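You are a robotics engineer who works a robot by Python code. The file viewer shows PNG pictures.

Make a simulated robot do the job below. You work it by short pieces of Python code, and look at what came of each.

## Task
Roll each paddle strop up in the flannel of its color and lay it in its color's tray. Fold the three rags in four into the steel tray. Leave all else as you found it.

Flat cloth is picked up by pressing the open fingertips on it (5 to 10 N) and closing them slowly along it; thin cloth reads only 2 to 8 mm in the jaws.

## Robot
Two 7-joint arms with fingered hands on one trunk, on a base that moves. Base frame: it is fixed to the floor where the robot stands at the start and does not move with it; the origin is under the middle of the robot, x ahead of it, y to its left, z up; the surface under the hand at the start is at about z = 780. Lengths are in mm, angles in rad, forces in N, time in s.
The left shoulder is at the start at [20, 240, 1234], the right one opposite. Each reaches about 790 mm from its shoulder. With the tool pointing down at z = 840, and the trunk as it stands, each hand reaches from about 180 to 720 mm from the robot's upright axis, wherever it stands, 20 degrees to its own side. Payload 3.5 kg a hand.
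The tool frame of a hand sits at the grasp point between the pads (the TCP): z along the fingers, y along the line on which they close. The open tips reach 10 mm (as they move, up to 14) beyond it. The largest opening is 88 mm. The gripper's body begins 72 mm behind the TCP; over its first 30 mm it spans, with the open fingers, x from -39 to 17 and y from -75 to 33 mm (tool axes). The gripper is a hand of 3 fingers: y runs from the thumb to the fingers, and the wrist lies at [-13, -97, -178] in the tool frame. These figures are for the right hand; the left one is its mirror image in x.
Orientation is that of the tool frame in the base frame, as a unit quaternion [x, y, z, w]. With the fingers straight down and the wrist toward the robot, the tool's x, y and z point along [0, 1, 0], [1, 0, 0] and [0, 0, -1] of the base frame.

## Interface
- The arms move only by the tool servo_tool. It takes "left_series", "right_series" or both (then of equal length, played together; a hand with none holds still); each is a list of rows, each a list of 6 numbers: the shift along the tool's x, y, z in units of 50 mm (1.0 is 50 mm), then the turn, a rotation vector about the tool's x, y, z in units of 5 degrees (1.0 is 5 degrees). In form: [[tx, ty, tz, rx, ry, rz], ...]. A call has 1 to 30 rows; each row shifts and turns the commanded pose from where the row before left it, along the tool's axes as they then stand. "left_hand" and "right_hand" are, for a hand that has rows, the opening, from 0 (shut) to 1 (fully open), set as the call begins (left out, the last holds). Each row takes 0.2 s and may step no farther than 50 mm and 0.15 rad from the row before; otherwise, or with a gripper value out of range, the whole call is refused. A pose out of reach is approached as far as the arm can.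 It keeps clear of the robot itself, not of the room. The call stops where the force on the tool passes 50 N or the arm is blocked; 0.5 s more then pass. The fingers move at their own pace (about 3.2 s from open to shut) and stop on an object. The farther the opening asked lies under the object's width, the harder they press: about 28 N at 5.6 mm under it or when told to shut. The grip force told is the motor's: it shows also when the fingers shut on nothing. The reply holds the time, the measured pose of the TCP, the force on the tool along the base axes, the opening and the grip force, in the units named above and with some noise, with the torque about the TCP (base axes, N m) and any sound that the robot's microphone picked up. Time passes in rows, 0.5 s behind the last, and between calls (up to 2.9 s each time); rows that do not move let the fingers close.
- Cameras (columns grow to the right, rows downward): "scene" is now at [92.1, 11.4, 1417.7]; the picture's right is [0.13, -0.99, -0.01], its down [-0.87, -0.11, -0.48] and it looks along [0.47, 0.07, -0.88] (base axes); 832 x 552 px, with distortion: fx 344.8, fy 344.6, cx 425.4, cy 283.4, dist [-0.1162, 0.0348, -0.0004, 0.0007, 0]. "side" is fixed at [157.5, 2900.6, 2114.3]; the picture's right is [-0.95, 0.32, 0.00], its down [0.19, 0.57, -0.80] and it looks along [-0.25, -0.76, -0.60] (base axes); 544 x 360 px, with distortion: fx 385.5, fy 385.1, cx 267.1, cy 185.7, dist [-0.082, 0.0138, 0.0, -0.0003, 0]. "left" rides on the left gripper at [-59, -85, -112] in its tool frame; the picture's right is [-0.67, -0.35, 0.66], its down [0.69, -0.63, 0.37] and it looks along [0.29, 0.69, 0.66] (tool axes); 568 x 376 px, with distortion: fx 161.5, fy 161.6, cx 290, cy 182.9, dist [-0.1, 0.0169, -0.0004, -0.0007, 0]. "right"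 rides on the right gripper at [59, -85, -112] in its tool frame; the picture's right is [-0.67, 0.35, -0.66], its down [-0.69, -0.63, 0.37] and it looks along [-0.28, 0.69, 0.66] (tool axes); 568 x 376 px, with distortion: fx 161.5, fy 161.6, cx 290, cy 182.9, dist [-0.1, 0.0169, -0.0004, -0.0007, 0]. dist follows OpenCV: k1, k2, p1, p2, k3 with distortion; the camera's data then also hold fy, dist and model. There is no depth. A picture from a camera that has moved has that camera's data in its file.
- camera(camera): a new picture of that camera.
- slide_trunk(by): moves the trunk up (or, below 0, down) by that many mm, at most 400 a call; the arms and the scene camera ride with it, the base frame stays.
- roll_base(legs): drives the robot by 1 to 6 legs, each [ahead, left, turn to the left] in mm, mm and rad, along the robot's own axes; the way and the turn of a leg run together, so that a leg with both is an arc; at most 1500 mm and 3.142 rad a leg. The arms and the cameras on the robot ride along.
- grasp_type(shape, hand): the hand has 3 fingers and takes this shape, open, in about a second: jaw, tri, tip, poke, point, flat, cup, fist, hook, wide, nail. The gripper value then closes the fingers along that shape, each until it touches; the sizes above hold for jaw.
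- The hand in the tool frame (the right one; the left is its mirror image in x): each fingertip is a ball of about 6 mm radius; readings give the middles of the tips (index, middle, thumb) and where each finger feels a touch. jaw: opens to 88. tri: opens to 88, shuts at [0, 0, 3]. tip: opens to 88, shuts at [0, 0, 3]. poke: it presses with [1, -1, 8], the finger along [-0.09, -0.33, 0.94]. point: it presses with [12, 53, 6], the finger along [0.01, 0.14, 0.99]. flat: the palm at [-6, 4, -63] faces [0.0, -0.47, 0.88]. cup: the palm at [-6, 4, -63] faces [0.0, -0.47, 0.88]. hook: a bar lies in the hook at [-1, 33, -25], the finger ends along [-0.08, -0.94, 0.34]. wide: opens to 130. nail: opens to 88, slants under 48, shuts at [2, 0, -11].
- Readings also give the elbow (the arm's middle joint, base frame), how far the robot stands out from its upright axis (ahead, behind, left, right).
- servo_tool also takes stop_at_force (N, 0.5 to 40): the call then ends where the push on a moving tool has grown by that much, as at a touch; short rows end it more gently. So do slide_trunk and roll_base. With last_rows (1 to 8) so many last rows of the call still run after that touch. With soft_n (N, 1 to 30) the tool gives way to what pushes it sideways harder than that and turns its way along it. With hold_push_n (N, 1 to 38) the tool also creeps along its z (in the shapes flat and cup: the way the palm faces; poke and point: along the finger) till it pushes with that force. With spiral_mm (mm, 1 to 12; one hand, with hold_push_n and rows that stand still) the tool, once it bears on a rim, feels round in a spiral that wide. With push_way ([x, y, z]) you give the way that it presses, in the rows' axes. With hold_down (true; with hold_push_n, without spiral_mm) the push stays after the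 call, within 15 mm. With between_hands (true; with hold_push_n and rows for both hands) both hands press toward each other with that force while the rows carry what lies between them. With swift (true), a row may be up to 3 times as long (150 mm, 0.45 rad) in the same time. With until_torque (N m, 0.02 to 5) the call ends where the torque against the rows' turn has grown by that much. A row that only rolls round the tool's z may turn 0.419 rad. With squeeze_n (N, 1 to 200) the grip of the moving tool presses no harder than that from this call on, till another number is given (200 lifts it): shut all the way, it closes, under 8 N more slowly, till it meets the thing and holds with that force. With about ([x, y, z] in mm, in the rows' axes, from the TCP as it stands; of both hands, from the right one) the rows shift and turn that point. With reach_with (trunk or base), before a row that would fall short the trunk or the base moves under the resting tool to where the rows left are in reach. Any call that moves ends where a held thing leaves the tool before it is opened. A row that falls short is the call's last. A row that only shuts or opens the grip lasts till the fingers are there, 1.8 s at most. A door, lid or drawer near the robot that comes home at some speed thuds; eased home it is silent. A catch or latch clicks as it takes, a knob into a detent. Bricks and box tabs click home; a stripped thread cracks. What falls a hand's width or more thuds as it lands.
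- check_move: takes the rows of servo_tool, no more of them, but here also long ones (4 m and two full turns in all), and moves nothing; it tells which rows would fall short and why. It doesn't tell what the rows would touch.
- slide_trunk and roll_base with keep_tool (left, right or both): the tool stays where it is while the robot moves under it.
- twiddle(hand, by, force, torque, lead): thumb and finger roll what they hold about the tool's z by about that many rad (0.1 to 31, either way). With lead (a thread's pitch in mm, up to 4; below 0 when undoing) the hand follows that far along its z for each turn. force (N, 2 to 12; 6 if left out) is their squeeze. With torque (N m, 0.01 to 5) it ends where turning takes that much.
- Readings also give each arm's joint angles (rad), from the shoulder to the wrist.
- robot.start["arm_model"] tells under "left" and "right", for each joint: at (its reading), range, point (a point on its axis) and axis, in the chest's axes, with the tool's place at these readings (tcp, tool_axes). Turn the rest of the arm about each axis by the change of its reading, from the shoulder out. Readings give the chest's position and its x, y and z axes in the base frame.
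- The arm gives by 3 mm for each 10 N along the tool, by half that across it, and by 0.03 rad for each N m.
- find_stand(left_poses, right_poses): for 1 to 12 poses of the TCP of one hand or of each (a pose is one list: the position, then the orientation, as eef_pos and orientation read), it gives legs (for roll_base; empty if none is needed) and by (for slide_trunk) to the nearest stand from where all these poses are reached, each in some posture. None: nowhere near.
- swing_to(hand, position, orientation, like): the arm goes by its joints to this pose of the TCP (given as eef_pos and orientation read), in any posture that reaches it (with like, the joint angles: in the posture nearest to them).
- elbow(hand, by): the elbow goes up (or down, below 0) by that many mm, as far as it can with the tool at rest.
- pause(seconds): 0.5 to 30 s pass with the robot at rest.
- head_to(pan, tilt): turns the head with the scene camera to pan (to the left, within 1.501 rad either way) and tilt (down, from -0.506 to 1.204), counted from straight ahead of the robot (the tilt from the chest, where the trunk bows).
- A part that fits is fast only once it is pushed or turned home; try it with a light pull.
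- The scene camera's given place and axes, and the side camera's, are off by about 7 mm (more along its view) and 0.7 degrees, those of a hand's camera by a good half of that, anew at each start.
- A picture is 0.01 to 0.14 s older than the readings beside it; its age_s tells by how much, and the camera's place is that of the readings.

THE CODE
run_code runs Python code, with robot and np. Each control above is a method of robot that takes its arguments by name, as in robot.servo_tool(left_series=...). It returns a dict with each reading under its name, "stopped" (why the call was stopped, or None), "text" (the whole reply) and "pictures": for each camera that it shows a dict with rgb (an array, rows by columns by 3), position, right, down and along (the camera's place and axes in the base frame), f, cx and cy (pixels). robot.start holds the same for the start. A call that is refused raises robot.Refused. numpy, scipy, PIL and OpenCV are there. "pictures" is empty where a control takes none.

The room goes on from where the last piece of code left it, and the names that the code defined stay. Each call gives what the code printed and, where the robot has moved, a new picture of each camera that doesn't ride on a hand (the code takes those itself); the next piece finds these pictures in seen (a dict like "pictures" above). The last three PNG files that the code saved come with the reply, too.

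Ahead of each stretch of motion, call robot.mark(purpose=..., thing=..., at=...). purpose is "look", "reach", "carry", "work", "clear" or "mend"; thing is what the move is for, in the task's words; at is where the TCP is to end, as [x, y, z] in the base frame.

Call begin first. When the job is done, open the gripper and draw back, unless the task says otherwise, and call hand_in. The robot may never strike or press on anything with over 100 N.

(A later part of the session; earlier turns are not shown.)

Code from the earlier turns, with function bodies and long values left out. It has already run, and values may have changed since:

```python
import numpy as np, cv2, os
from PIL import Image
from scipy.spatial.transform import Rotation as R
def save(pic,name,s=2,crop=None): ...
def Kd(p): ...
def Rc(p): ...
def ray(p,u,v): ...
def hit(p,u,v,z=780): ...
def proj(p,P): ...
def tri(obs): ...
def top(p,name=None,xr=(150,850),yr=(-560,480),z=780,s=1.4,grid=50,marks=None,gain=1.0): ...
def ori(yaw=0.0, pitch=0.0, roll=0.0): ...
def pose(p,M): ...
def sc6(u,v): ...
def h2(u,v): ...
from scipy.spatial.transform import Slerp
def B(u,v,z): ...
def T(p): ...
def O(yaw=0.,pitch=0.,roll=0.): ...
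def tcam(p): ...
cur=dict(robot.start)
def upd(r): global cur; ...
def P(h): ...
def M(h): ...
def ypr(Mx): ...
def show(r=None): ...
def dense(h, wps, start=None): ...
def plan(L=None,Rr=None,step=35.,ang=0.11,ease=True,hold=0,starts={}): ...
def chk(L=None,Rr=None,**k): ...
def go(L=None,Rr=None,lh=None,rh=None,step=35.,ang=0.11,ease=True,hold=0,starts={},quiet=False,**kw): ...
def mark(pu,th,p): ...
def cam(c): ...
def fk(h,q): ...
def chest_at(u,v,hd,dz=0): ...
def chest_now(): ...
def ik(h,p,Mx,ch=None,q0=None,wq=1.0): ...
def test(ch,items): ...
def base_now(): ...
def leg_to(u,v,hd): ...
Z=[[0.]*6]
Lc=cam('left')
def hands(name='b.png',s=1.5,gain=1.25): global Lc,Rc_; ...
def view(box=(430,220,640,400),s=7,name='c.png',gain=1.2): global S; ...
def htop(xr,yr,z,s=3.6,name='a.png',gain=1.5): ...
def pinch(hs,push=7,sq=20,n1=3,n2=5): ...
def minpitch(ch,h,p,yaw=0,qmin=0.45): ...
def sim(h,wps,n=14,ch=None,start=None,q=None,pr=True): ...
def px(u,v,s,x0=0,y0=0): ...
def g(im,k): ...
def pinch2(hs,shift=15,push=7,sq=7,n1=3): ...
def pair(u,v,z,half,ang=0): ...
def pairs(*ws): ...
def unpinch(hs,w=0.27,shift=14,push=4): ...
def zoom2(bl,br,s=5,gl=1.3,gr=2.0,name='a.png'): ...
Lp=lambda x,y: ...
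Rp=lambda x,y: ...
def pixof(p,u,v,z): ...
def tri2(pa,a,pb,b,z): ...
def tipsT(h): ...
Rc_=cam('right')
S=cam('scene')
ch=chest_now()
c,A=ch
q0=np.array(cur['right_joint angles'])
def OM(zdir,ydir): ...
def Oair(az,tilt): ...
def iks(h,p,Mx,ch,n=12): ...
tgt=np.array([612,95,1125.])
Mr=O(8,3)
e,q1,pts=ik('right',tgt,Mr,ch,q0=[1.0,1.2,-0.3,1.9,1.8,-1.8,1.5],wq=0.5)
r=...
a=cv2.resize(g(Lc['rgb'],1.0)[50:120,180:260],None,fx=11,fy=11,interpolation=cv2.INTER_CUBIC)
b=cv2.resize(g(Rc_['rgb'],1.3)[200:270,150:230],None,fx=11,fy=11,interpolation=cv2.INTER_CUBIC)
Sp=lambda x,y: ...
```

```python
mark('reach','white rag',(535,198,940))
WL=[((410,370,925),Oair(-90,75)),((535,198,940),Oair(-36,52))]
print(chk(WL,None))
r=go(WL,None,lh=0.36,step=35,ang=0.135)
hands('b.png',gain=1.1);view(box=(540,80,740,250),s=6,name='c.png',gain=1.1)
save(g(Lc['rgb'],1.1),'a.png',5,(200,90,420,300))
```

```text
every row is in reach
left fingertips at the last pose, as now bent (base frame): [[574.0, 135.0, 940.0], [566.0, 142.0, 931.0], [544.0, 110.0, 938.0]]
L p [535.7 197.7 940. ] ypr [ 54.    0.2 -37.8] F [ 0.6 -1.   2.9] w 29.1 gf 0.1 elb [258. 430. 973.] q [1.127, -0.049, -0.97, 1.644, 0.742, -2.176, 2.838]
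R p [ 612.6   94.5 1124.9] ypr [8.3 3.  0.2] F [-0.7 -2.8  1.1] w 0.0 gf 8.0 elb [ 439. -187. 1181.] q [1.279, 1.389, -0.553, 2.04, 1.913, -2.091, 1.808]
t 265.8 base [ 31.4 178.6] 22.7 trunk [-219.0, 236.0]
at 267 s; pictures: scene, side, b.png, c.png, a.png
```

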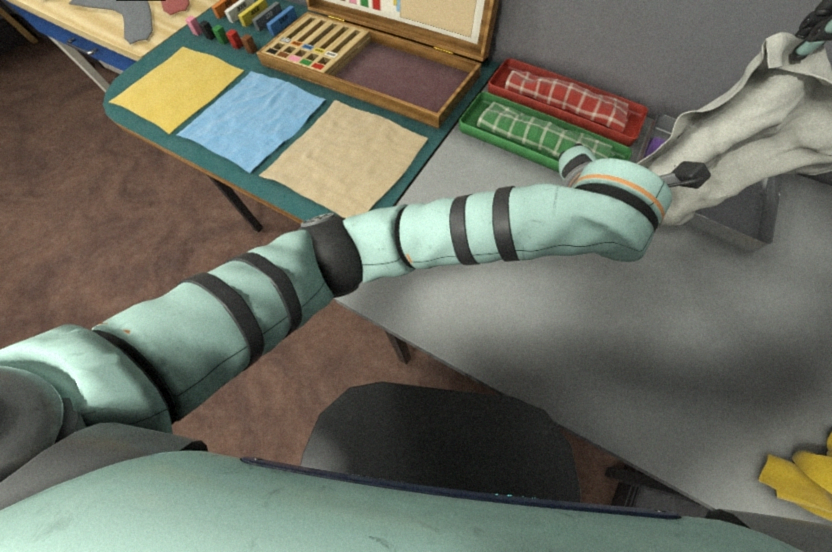

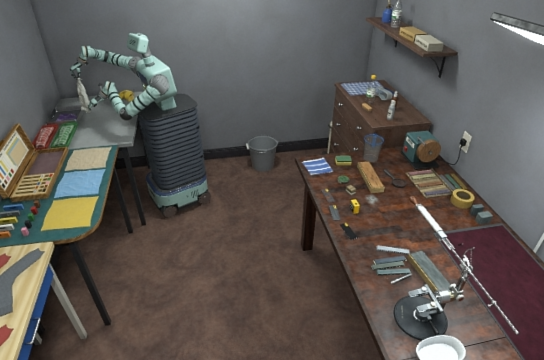

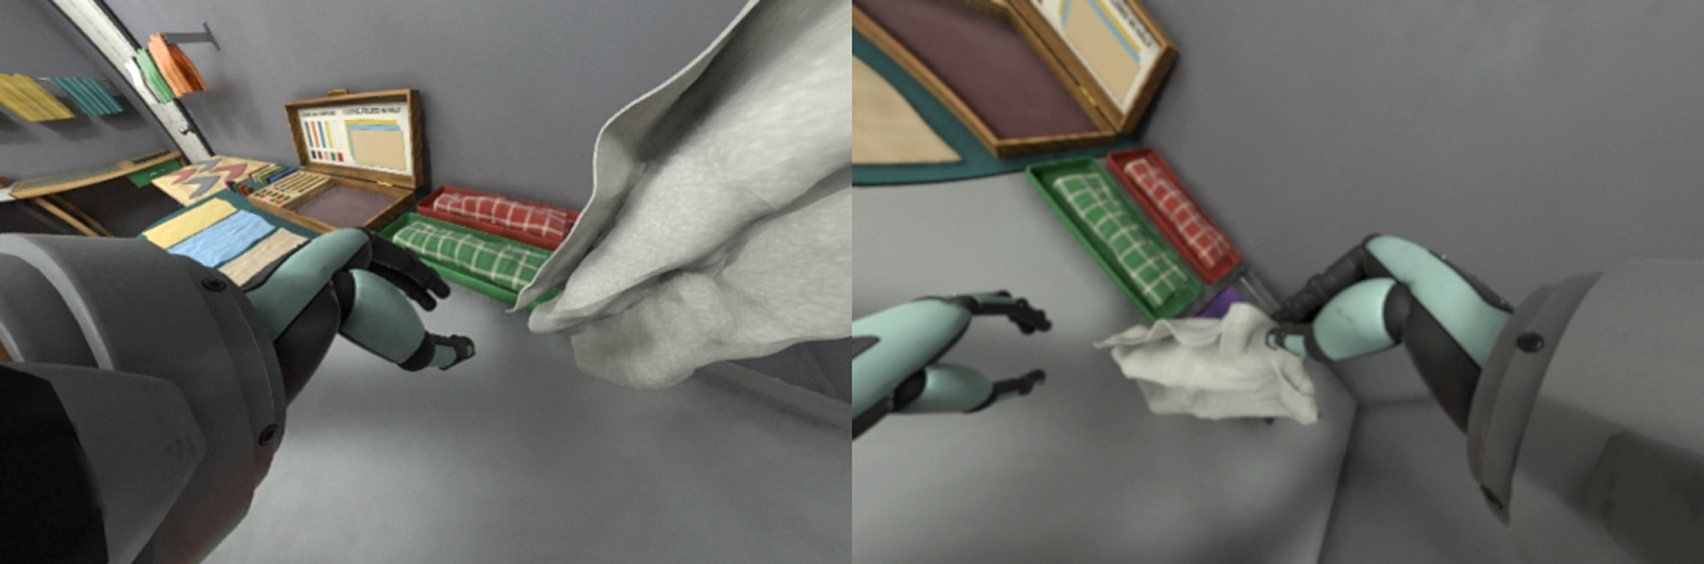

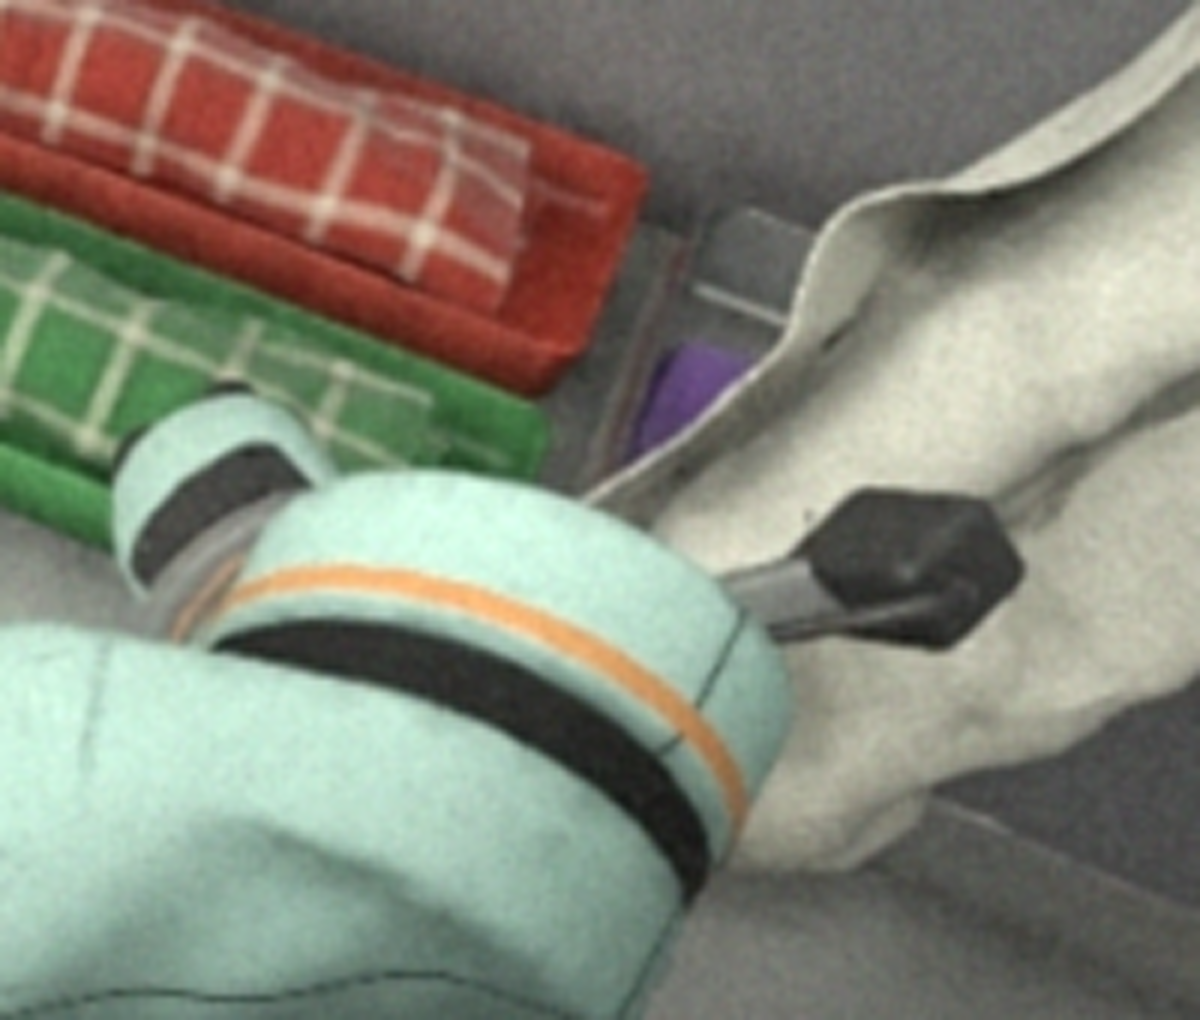

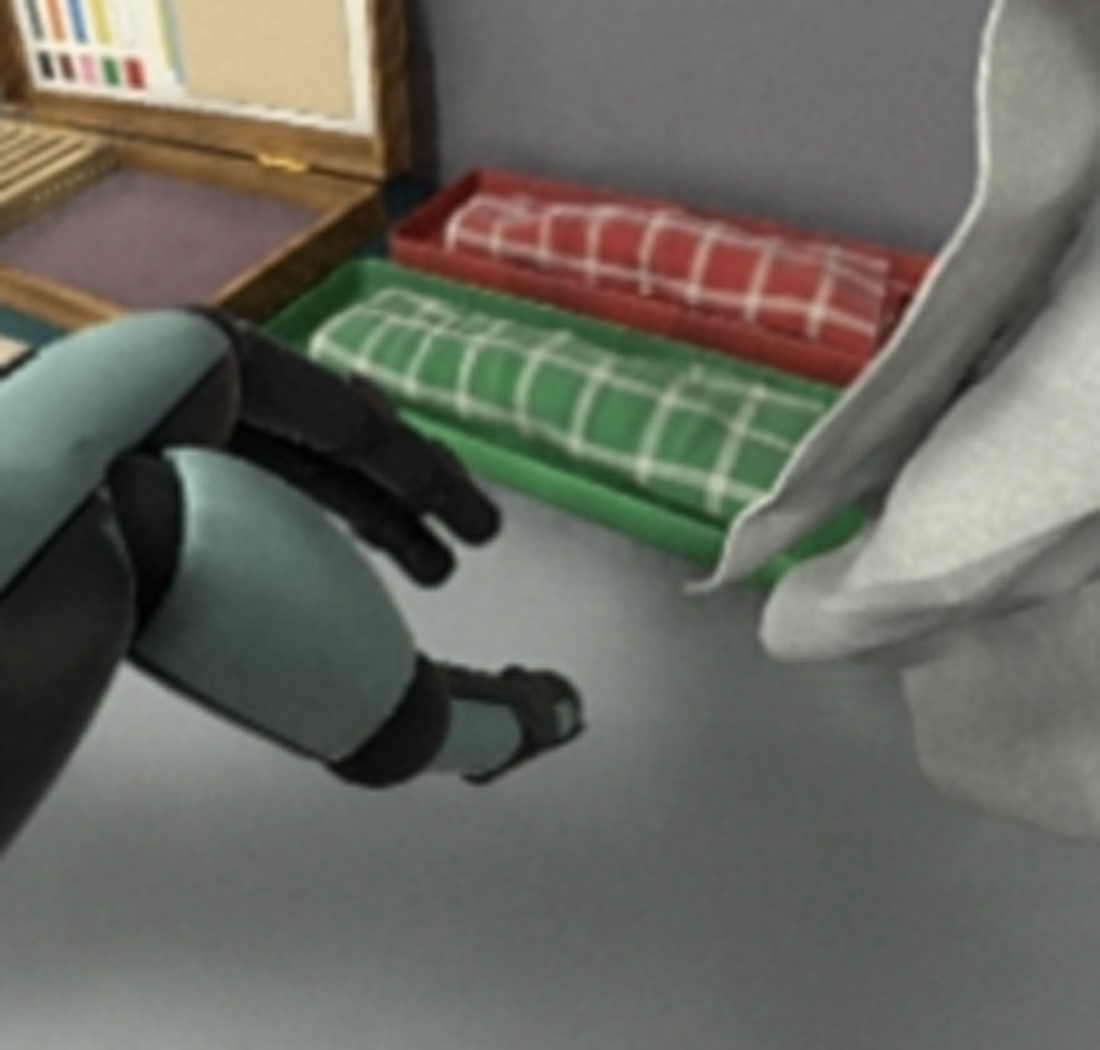

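```python
Lp=lambda x,y:(200+x/5,90+y/5)
b=cv2.resize(g(Rc_['rgb'],1.3)[185:275,95:225],None,fx=10,fy=10,interpolation=cv2.INTER_CUBIC)
for t in tipsT('left'):
    x,y=proj(Rc_,np.array([t]))[0];cv2.circle(b,(int((x-95+.5)*10),int((y-185+.5)*10)),5,(255,0,0),2)
Image.fromarray(b).save('a.png')
print('E',tri([(Lc,*Lp(688,590)),(Rc_,241/1.5,343/1.5)]))
print('lobe',tri([(Lc,*Lp(762,635)),(Rc_,(1111-852)/1.5,356/1.5)]))
print('kink',tri([(Lc,603/1.5,125/1.5),(Rc_,(1160-852)/1.5,318/1.5)]))
print(tipsT('left'))
for q in [(725,580),(740,512),(770,495),(850,385)]: 
    d=ray(Lc,*Lp(*q));o=np.array(Lc['position']);print(q,[(o+d*(u-o[0])/d[0]).round() for u in (575,585,600)])
```

```text
E (array([575.3, 169.3, 918.3]), [0.12834825729330535, 0.12834825729331117])
lobe (array([581.2, 149.8, 905.3]), [2.7272612498509687, 2.727261249850957])
kink (array([ 596.7,  144. , 1037.3]), [1.6864206059809856, 1.6864206059809825])
[array([553.1, 211.1, 940.7]), array([544. , 218.4, 931.8]), array([524.3, 178.2, 937.9])]
(725, 580) [array([575., 162., 927.]), array([585., 164., 914.]), array([600., 167., 895.])]
(740, 512) [array([575., 162., 948.]), array([585., 164., 937.]), array([600., 167., 921.])]
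(770, 495) [array([575., 158., 955.]), array([585., 159., 945.]), array([600., 161., 929.])]
(850, 385) [array([575., 150., 983.]), array([585., 151., 976.]), array([600., 152., 964.])]
at 267 s; pictures: a.png
```

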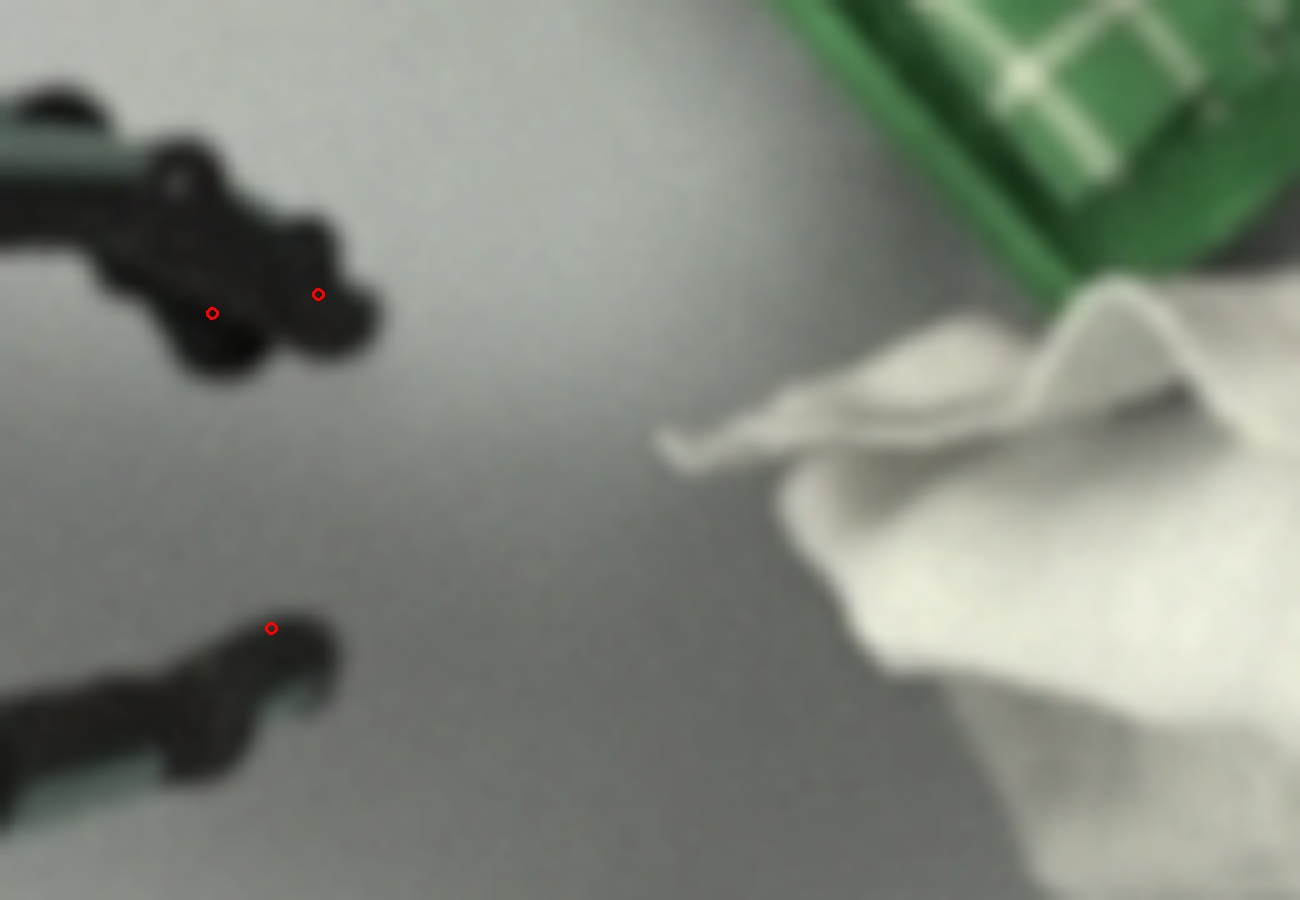

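```python
mark('reach','white rag',(599,170,930))
r=go([((580,174,935),None)],None,step=20)
hands('b.png',gain=1.1)
a=cv2.resize(g(Lc['rgb'],1.1)[150:260,260:380],None,fx=7.5,fy=7.5,interpolation=cv2.INTER_CUBIC)
b=cv2.resize(g(Rc_['rgb'],1.3)[175:285,105:225],None,fx=7.5,fy=7.5,interpolation=cv2.INTER_CUBIC)
Image.fromarray(np.hstack([a,b])).save('a.png')
```

```text
L p [579.9 174.  934.7] ypr [ 53.7   0.3 -37.8] F [ 0.3 -1.2  2.1] w 29.1 gf 0.0 elb [ 294.  421. 1038.] q [1.393, -0.044, -1.127, 1.375, 0.855, -1.92, 2.908]
R p [ 612.5   94.3 1124.9] ypr [8.3 3.  0.2] F [-0.9 -1.8  0.7] w 0.0 gf 8.4 elb [ 439. -187. 1181.] q [1.278, 1.389, -0.552, 2.042, 1.913, -2.089, 1.808]
t 267.8 base [ 31.4 178.6] 22.7 trunk [-219.0, 236.0]
at 268 s; pictures: scene, side, b.png, a.png
```

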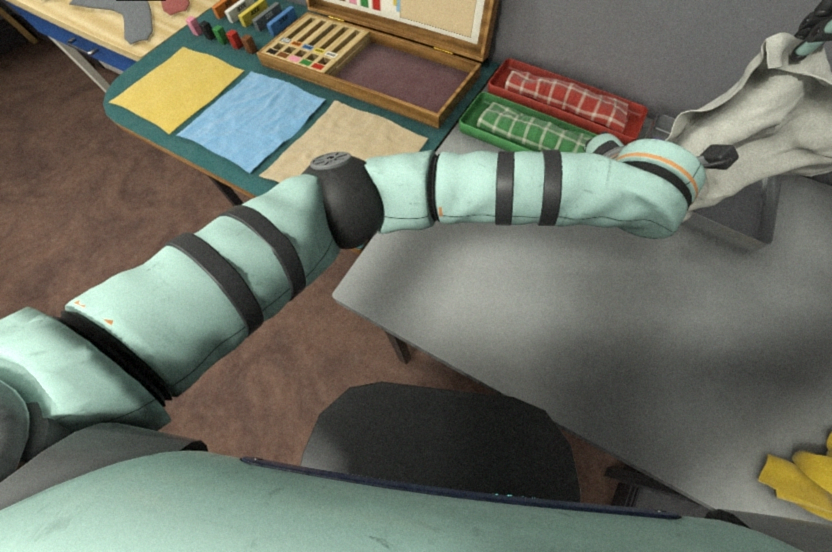

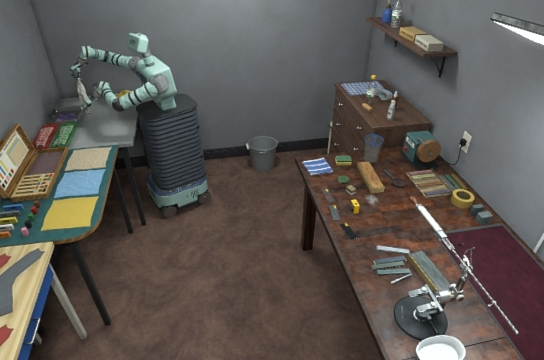

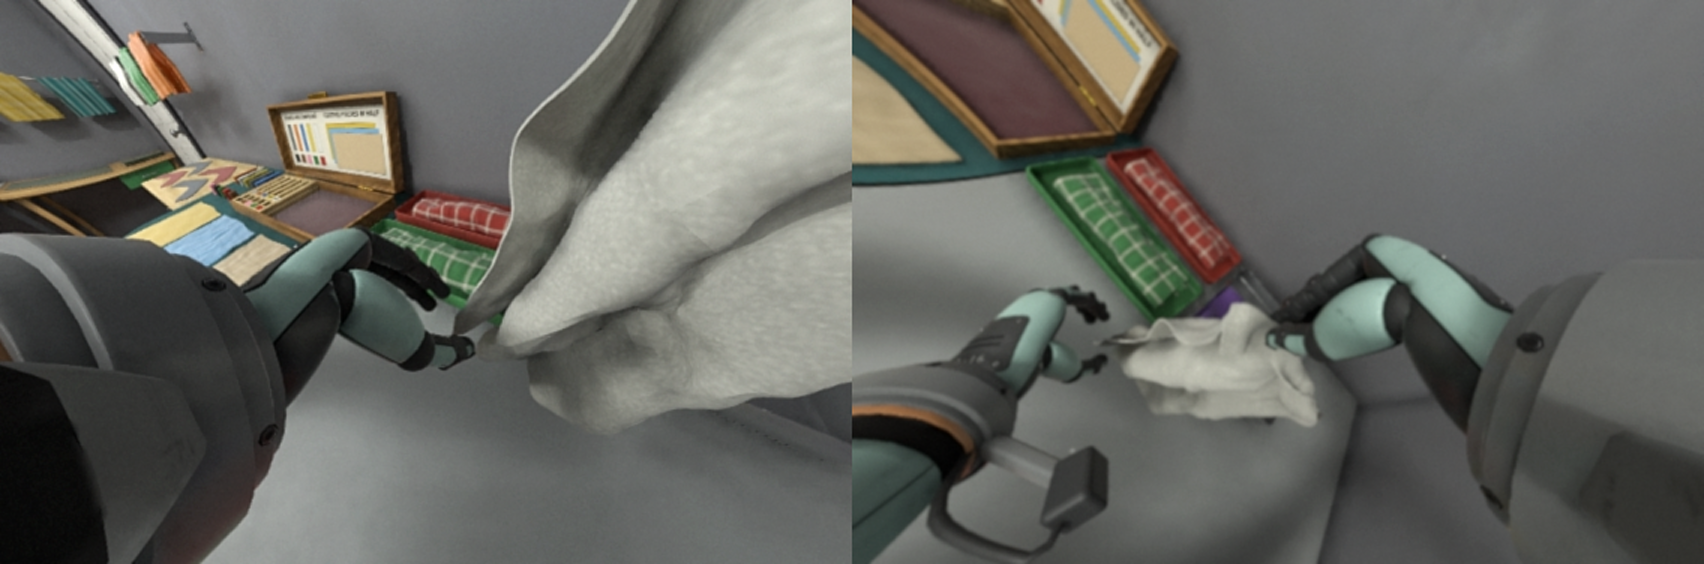

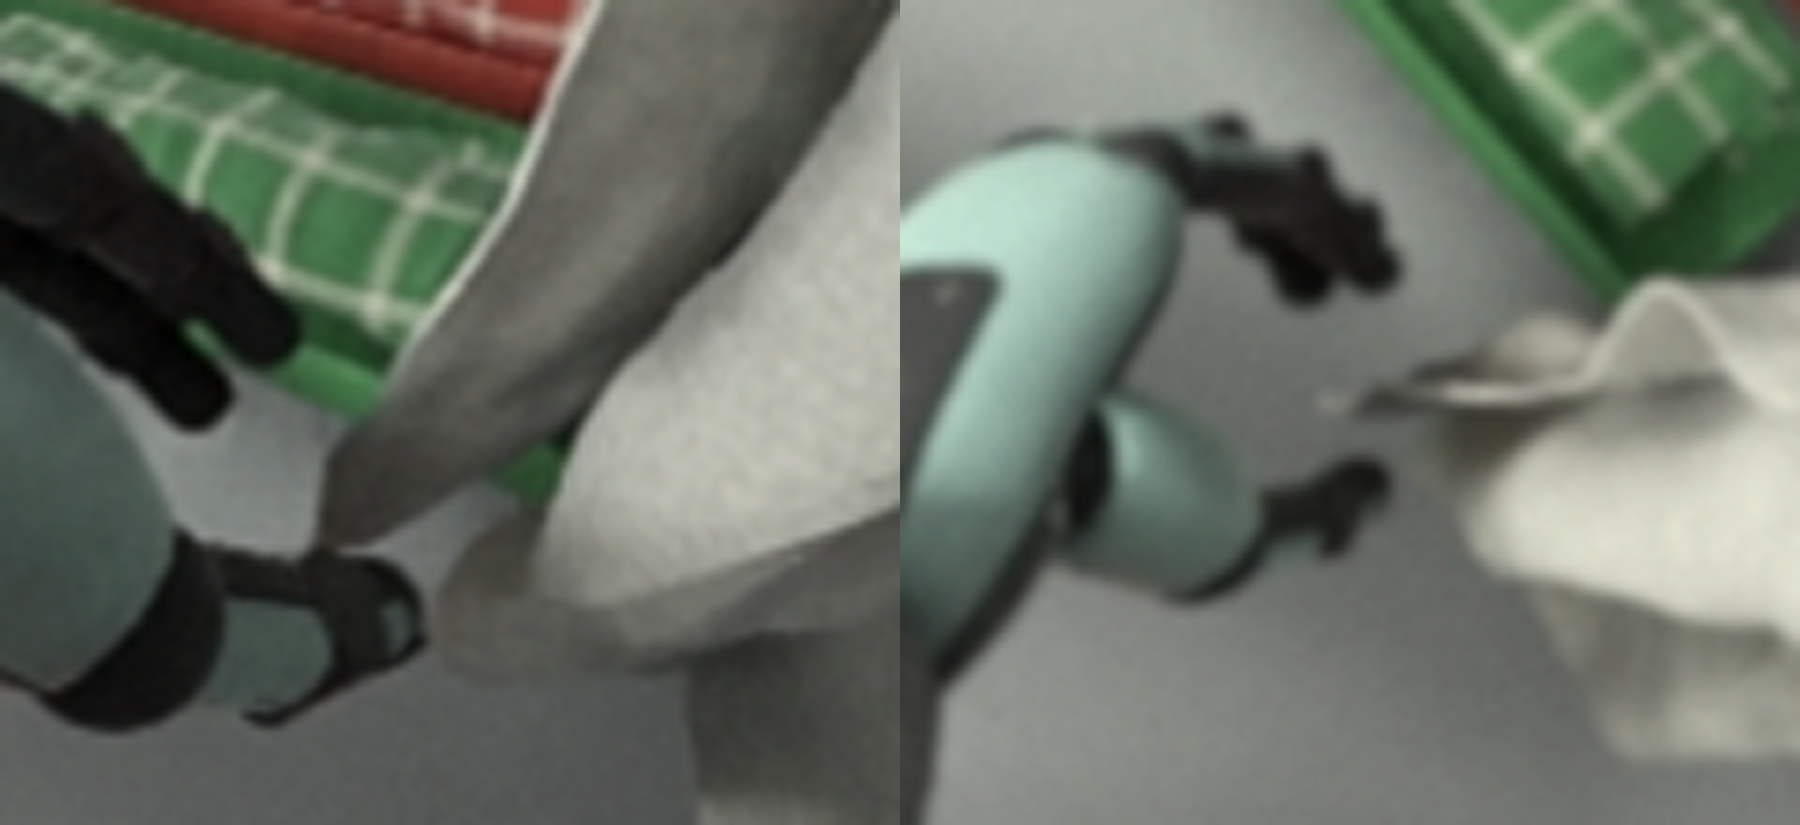

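```python
r=go([((598,174,932),None)],None,step=10,quiet=True)
mark('work','white rag',(598,174,932))
r=upd(robot.servo_tool(left_series=Z*5,left_hand=0.,squeeze_n=8));show(r);print(cur['left_fingertips'],cur['left_touch'])
hands('b.png',gain=1.1)
a=cv2.resize(g(Lc['rgb'],1.3)[150:260,260:380],None,fx=7.5,fy=7.5,interpolation=cv2.INTER_CUBIC)
b=cv2.resize(g(Rc_['rgb'],1.3)[175:285,105:225],None,fx=7.5,fy=7.5,interpolation=cv2.INTER_CUBIC)
Image.fromarray(np.hstack([a,b])).save('a.png')
```

```text
L p [597.8 174.  932.4] ypr [ 53.7   0.3 -37.8] F [ 1.7 -3.3  1.5] w 0.0 gf 7.8 elb [ 302.  419. 1064.] q [1.494, -0.033, -1.21, 1.281, 0.908, -1.792, 2.913]
R p [ 612.6   94.2 1124.9] ypr [8.3 3.  0.2] F [-1.1 -2.   0.2] w 0.0 gf 7.6 elb [ 439. -187. 1181.] q [1.278, 1.389, -0.552, 2.042, 1.911, -2.089, 1.808]
t 272.2 base [ 31.4 178.6] 22.7 trunk [-219.0, 236.0]
[[-4.0, 3.0, 4.1], [9.7, 1.1, 3.1], [1.2, -8.9, 3.6]] [None, [8.8, 49.1, -3.5], None]
at 272 s; pictures: scene, side, b.png, a.png
```

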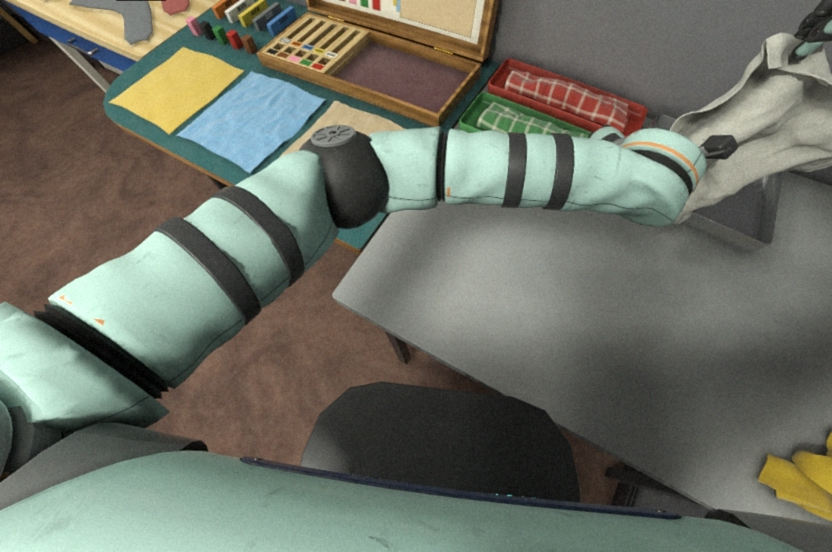

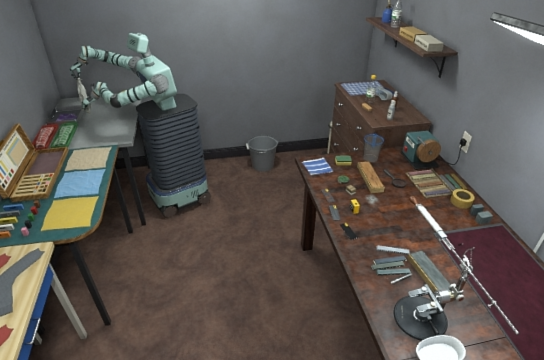

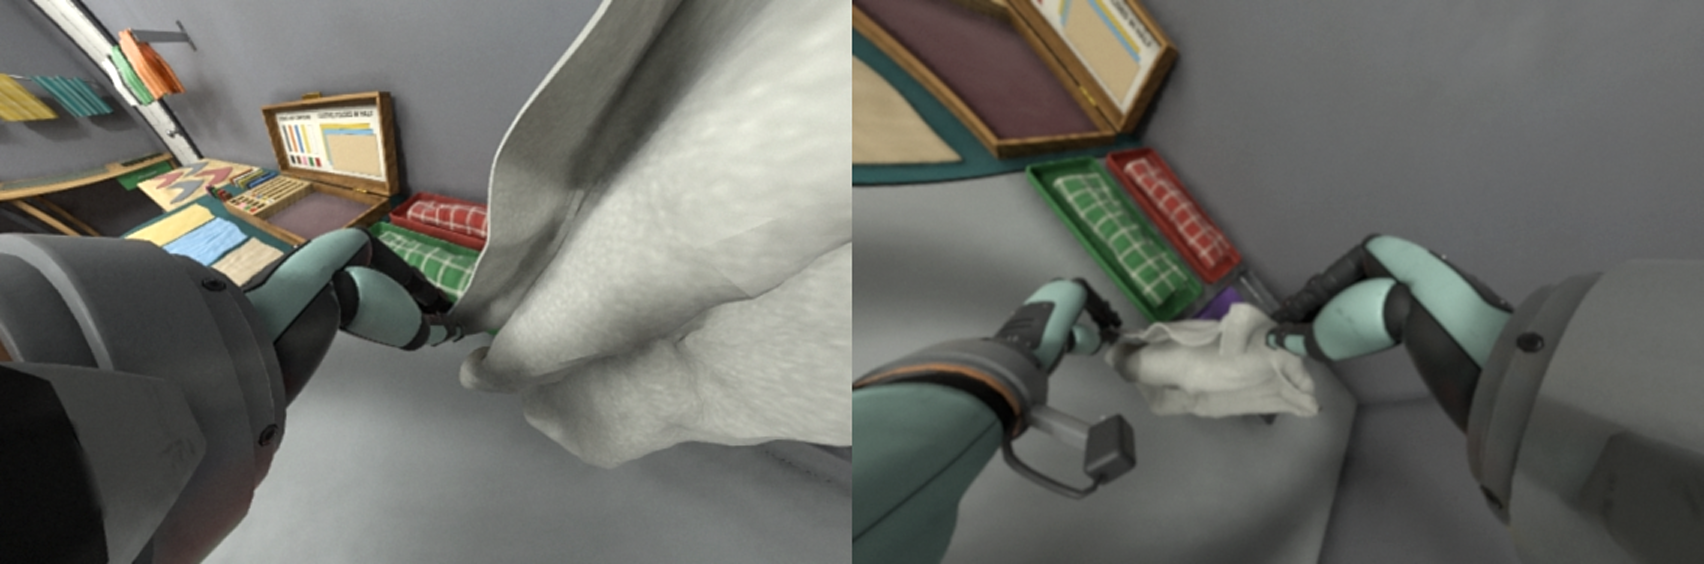

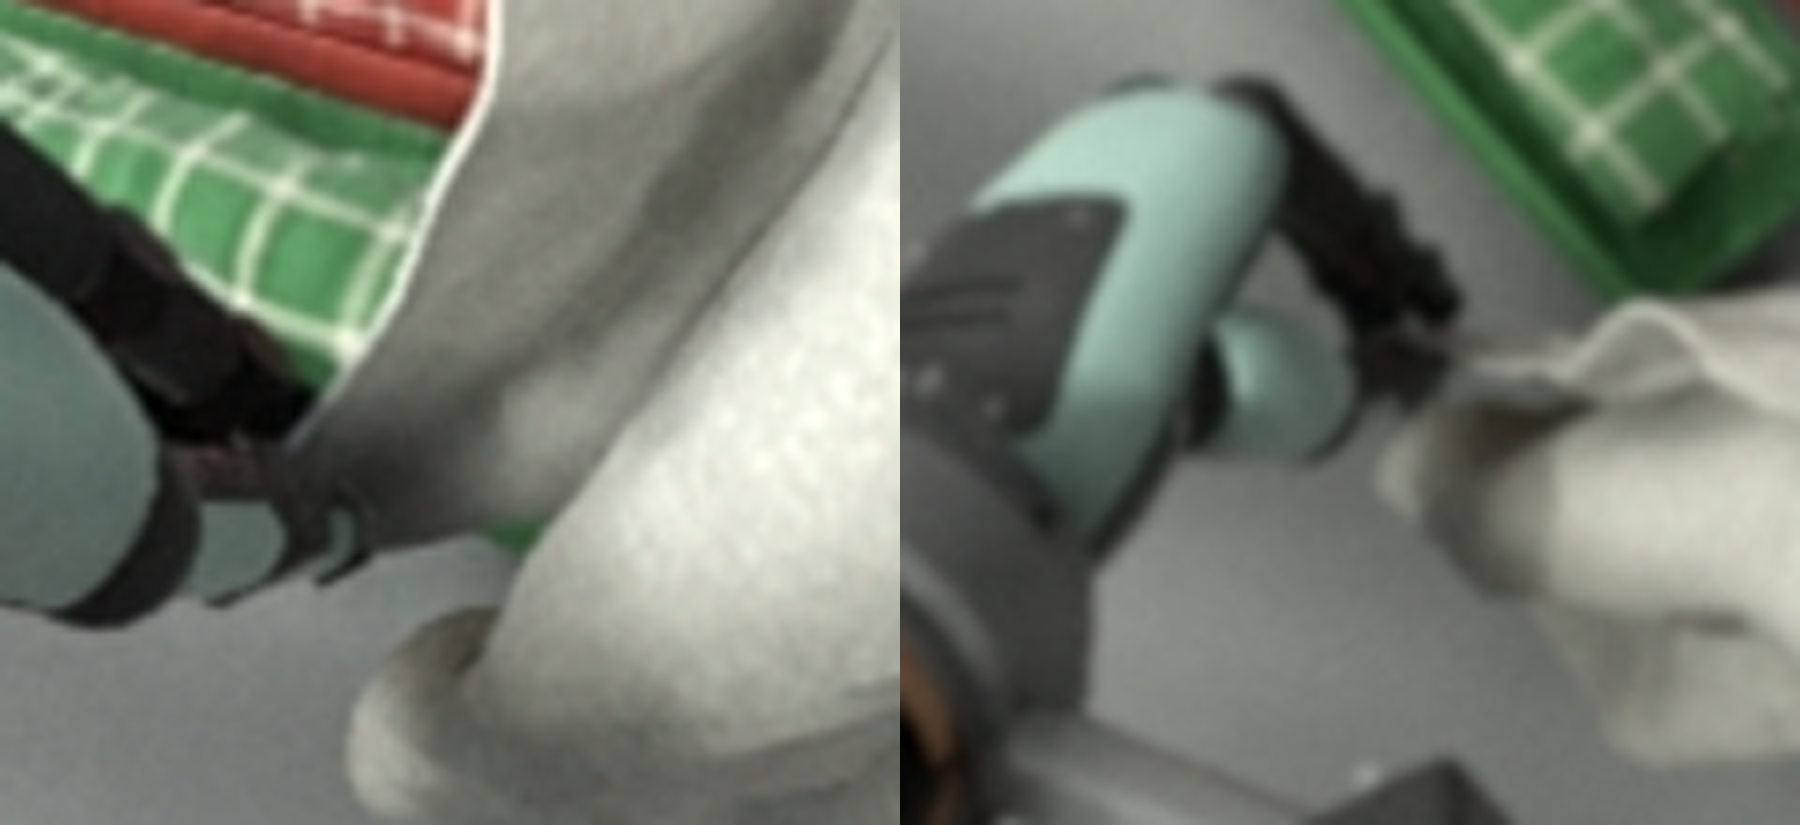

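```python
bu,bv,bh=base_now()
def WF(d,e,z):
    a=np.radians(bh);return np.array([bu+d*np.cos(a)-e*np.sin(a),bv+d*np.sin(a)+e*np.cos(a),z])
def pr2(d,e,z,half,ang,yl,yr,pl=0):
    c=WF(d,e,z);ev=np.array([-np.sin(np.radians(ang)),np.cos(np.radians(ang)),0])
    return (c+half*ev,O(ang+yl,pl)),(c-half*ev,O(ang+yr,0))
def prs(*ws):
    p=[pr2(*w) for w in ws];return [a for a,b in p],[b for a,b in p]
endL,endR=pr2(385,-130,1068,105,20,-20,70)
r0=P('right');d0=P('left')-r0;d1=endL[0]-endR[0]
Lw=[];Rw=[]
sl=Slerp([0,1],R.from_matrix([M('left'),endL[1]]));sr=Slerp([0,1],R.from_matrix([M('right'),endR[1]]))
for s in (0.25,0.5,0.75,1):
    d=(1-s)*d0+s*d1;d*=209/np.linalg.norm(d);pr=r0+(endR[0]-r0)*np.array([s,s,s*s])
    Lw.append((pr+d,sl(s).as_matrix()));Rw.append((pr,sr(s).as_matrix()))
print(chk(Lw,Rw))
o=sim('left',Lw,n=4);o=sim('right',Rw,n=4)
```

```text
every row is in reach
left fingertips at the last pose, as now bent (base frame): [[440.0, 245.0, 1063.0], [439.0, 259.0, 1064.0], [428.0, 251.0, 1063.0]]
right fingertips at the last pose, as now bent (base frame): [[479.0, 50.0, 1064.0], [492.0, 47.0, 1064.0], [482.0, 37.0, 1065.0]]
[598. 174. 932.] 0.0 [ 307.  418. 1063.] [ 444.  166. 1065.] [1.49, -0.03, -1.21, 1.28, 0.91, -1.79, 2.91]
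[545. 222. 957.] 0.0 [ 301.  494. 1075.] [ 401.  226. 1101.] [1.47, 0.23, -1.19, 1.69, 1.1, -1.92, 2.74]
[491. 268. 995.] 0.0 [ 286.  554. 1109.] [ 361.  280. 1151.] [1.52, 0.45, -1.13, 1.98, 1.34, -2.0, 2.54]
[ 442.  296. 1038.] 0.0 [ 270.  587. 1153.] [ 329.  311. 1206.] [1.6, 0.61, -1.05, 2.14, 1.62, -2.04, 2.33]
[ 401.  305. 1068.] 0.0 [ 262.  596. 1188.] [ 304.  317. 1246.] [1.7, 0.68, -0.99, 2.21, 1.86, -2.08, 2.12]
[ 613.   94. 1125.] 0.0 [ 444. -188. 1179.] [ 510.   66. 1297.] [1.28, 1.38, -0.56, 2.04, 1.91, -2.09, 1.81]
[ 578.   98. 1121.] 0.0 [ 429. -209. 1160.] [ 492.   37. 1295.] [1.09, 1.41, -0.32, 2.12, 1.97, -1.92, 1.42]
[ 543.  101. 1111.] 0.0 [ 422. -218. 1132.] [ 485.   17. 1286.] [0.91, 1.37, -0.12, 2.16, 2.1, -1.84, 1.06]
[ 508.  105. 1093.] 0.0 [ 420. -215. 1100.] [ 484.    8. 1270.] [0.8, 1.28, 0.0, 2.19, 2.26, -1.86, 0.75]
[ 473.  108. 1068.] 0.0 [ 420. -206. 1070.] [ 485.   11. 1246.] [0.74, 1.19, 0.03, 2.21, 2.42, -1.92, 0.49]
at 272 s; pictures: scene, side
```

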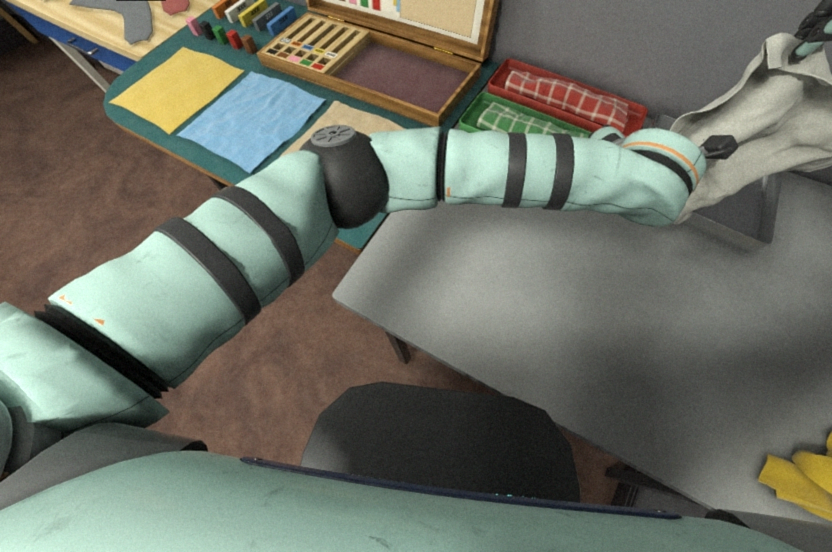

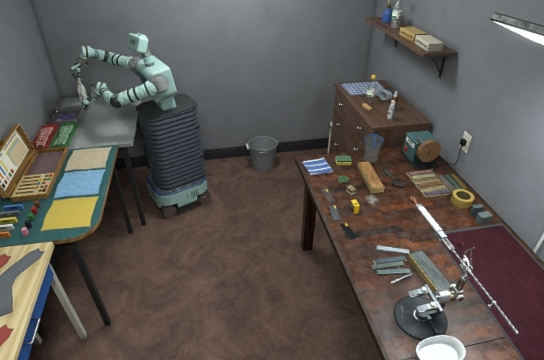

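```python
mark('work','white rag',endL[0])
r=go(Lw,Rw,step=25,ang=0.11)
hands('b.png',gain=1.1);view(box=(380,90,760,400),s=3.5,name='c.png',gain=1.1)
```

```text
L p [ 399.7  304.8 1067.8] ypr [ 0.1 -0.2 -0. ] F [-0.1 -1.4  0.1] w 0.0 gf 7.9 elb [ 258.  596. 1191.] q [1.703, 0.672, -0.998, 2.203, 1.868, -2.077, 2.133]
R p [ 473.2  109.3 1068.1] ypr [89.8 -0.   0.1] F [ 0.4 -0.7  1.4] w 0.0 gf 7.8 elb [ 411. -215. 1086.] q [0.728, 1.248, 0.0, 2.21, 2.41, -1.84, 0.431]
t 275.5 base [ 31.4 178.6] 22.7 trunk [-219.0, 236.0]
at 276 s; pictures: scene, side, b.png, c.png
```

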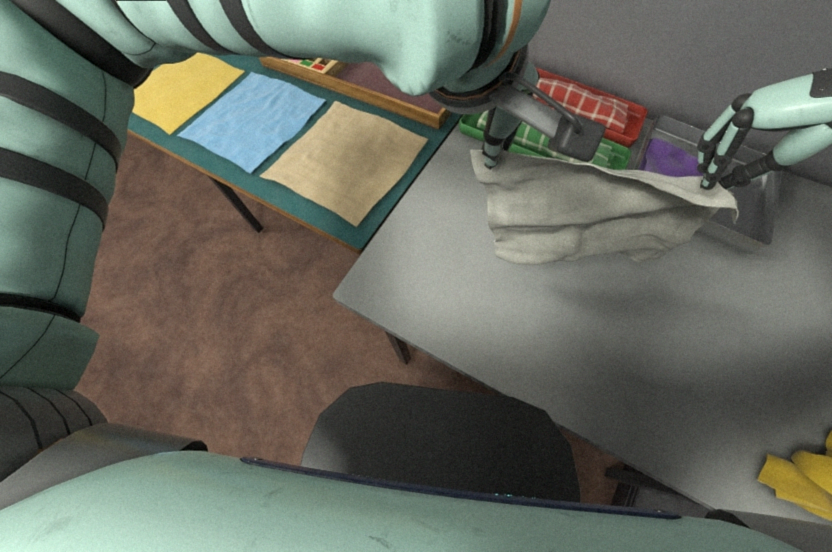

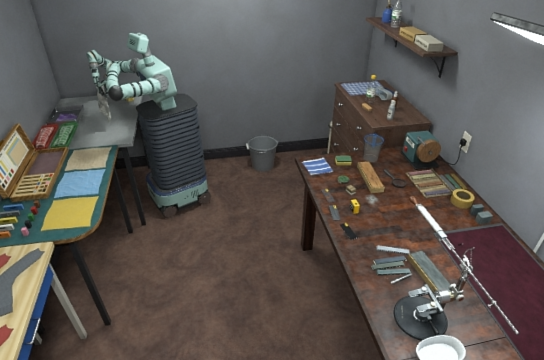

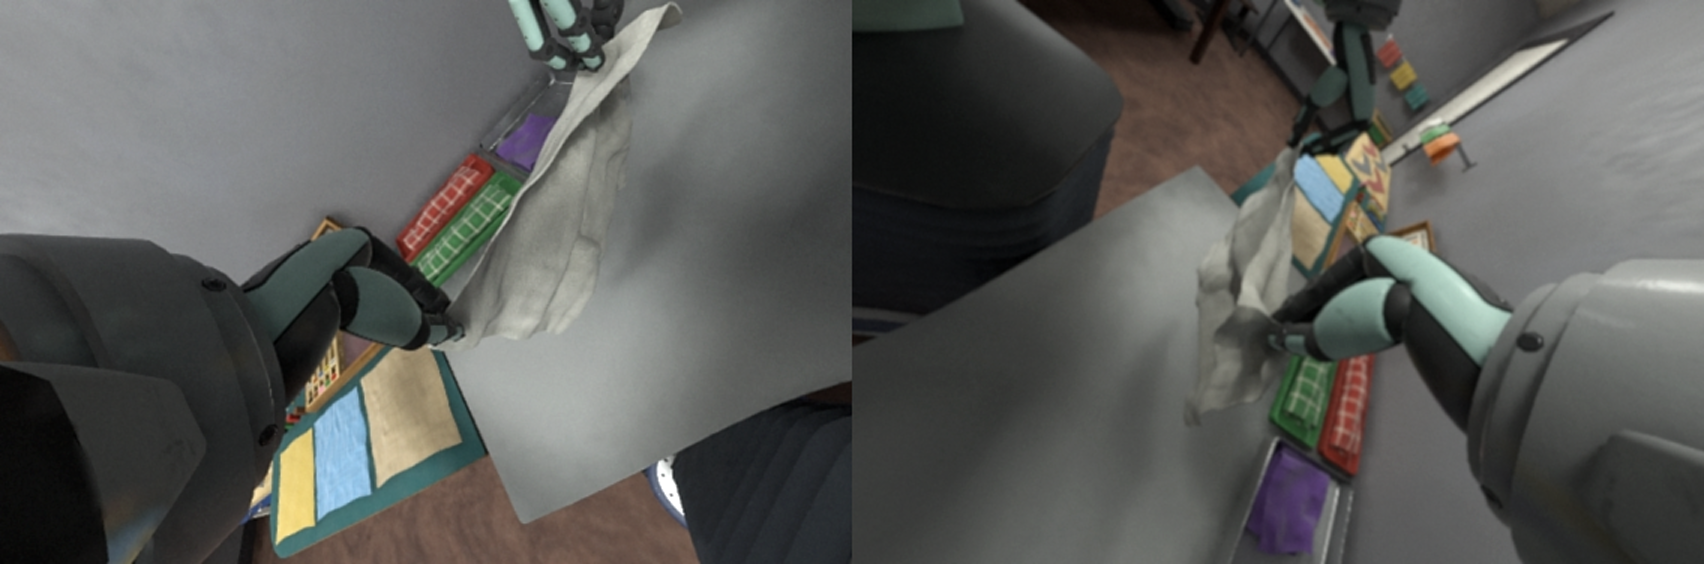

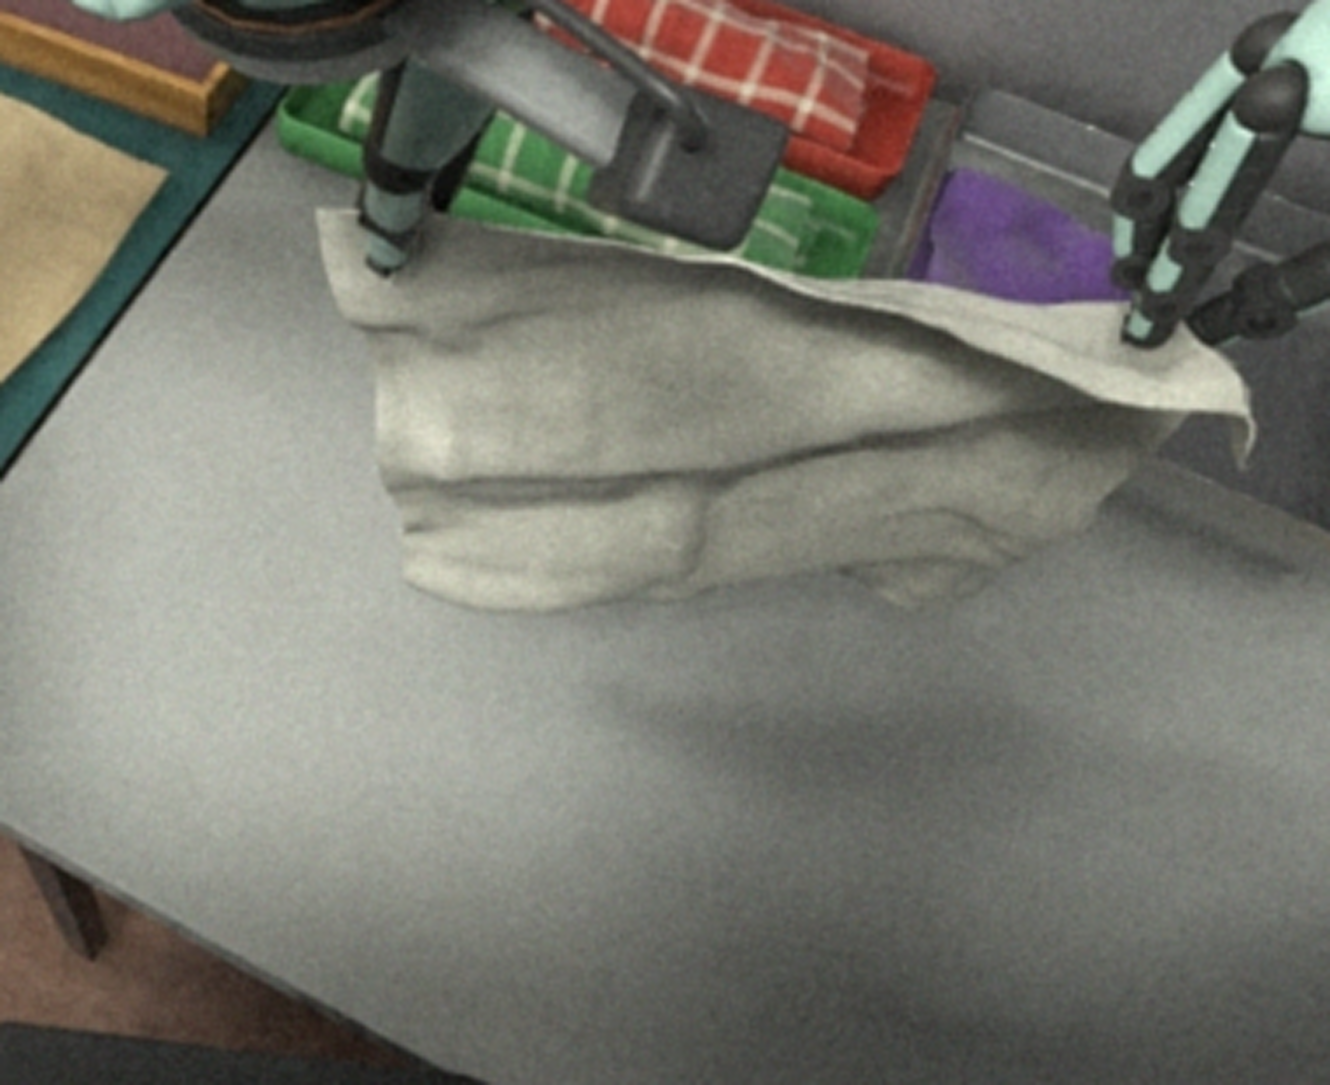

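```python
sd=cam('side');save(g(sd['rgb'],1.3),'a.png',10,(70,45,160,140))
zoom2((280,0,470,250),(190,80,330,330),s=4,gl=1.4,gr=1.9,name='b.png')
```

```text
at 277 s; pictures: a.png, b.png
```

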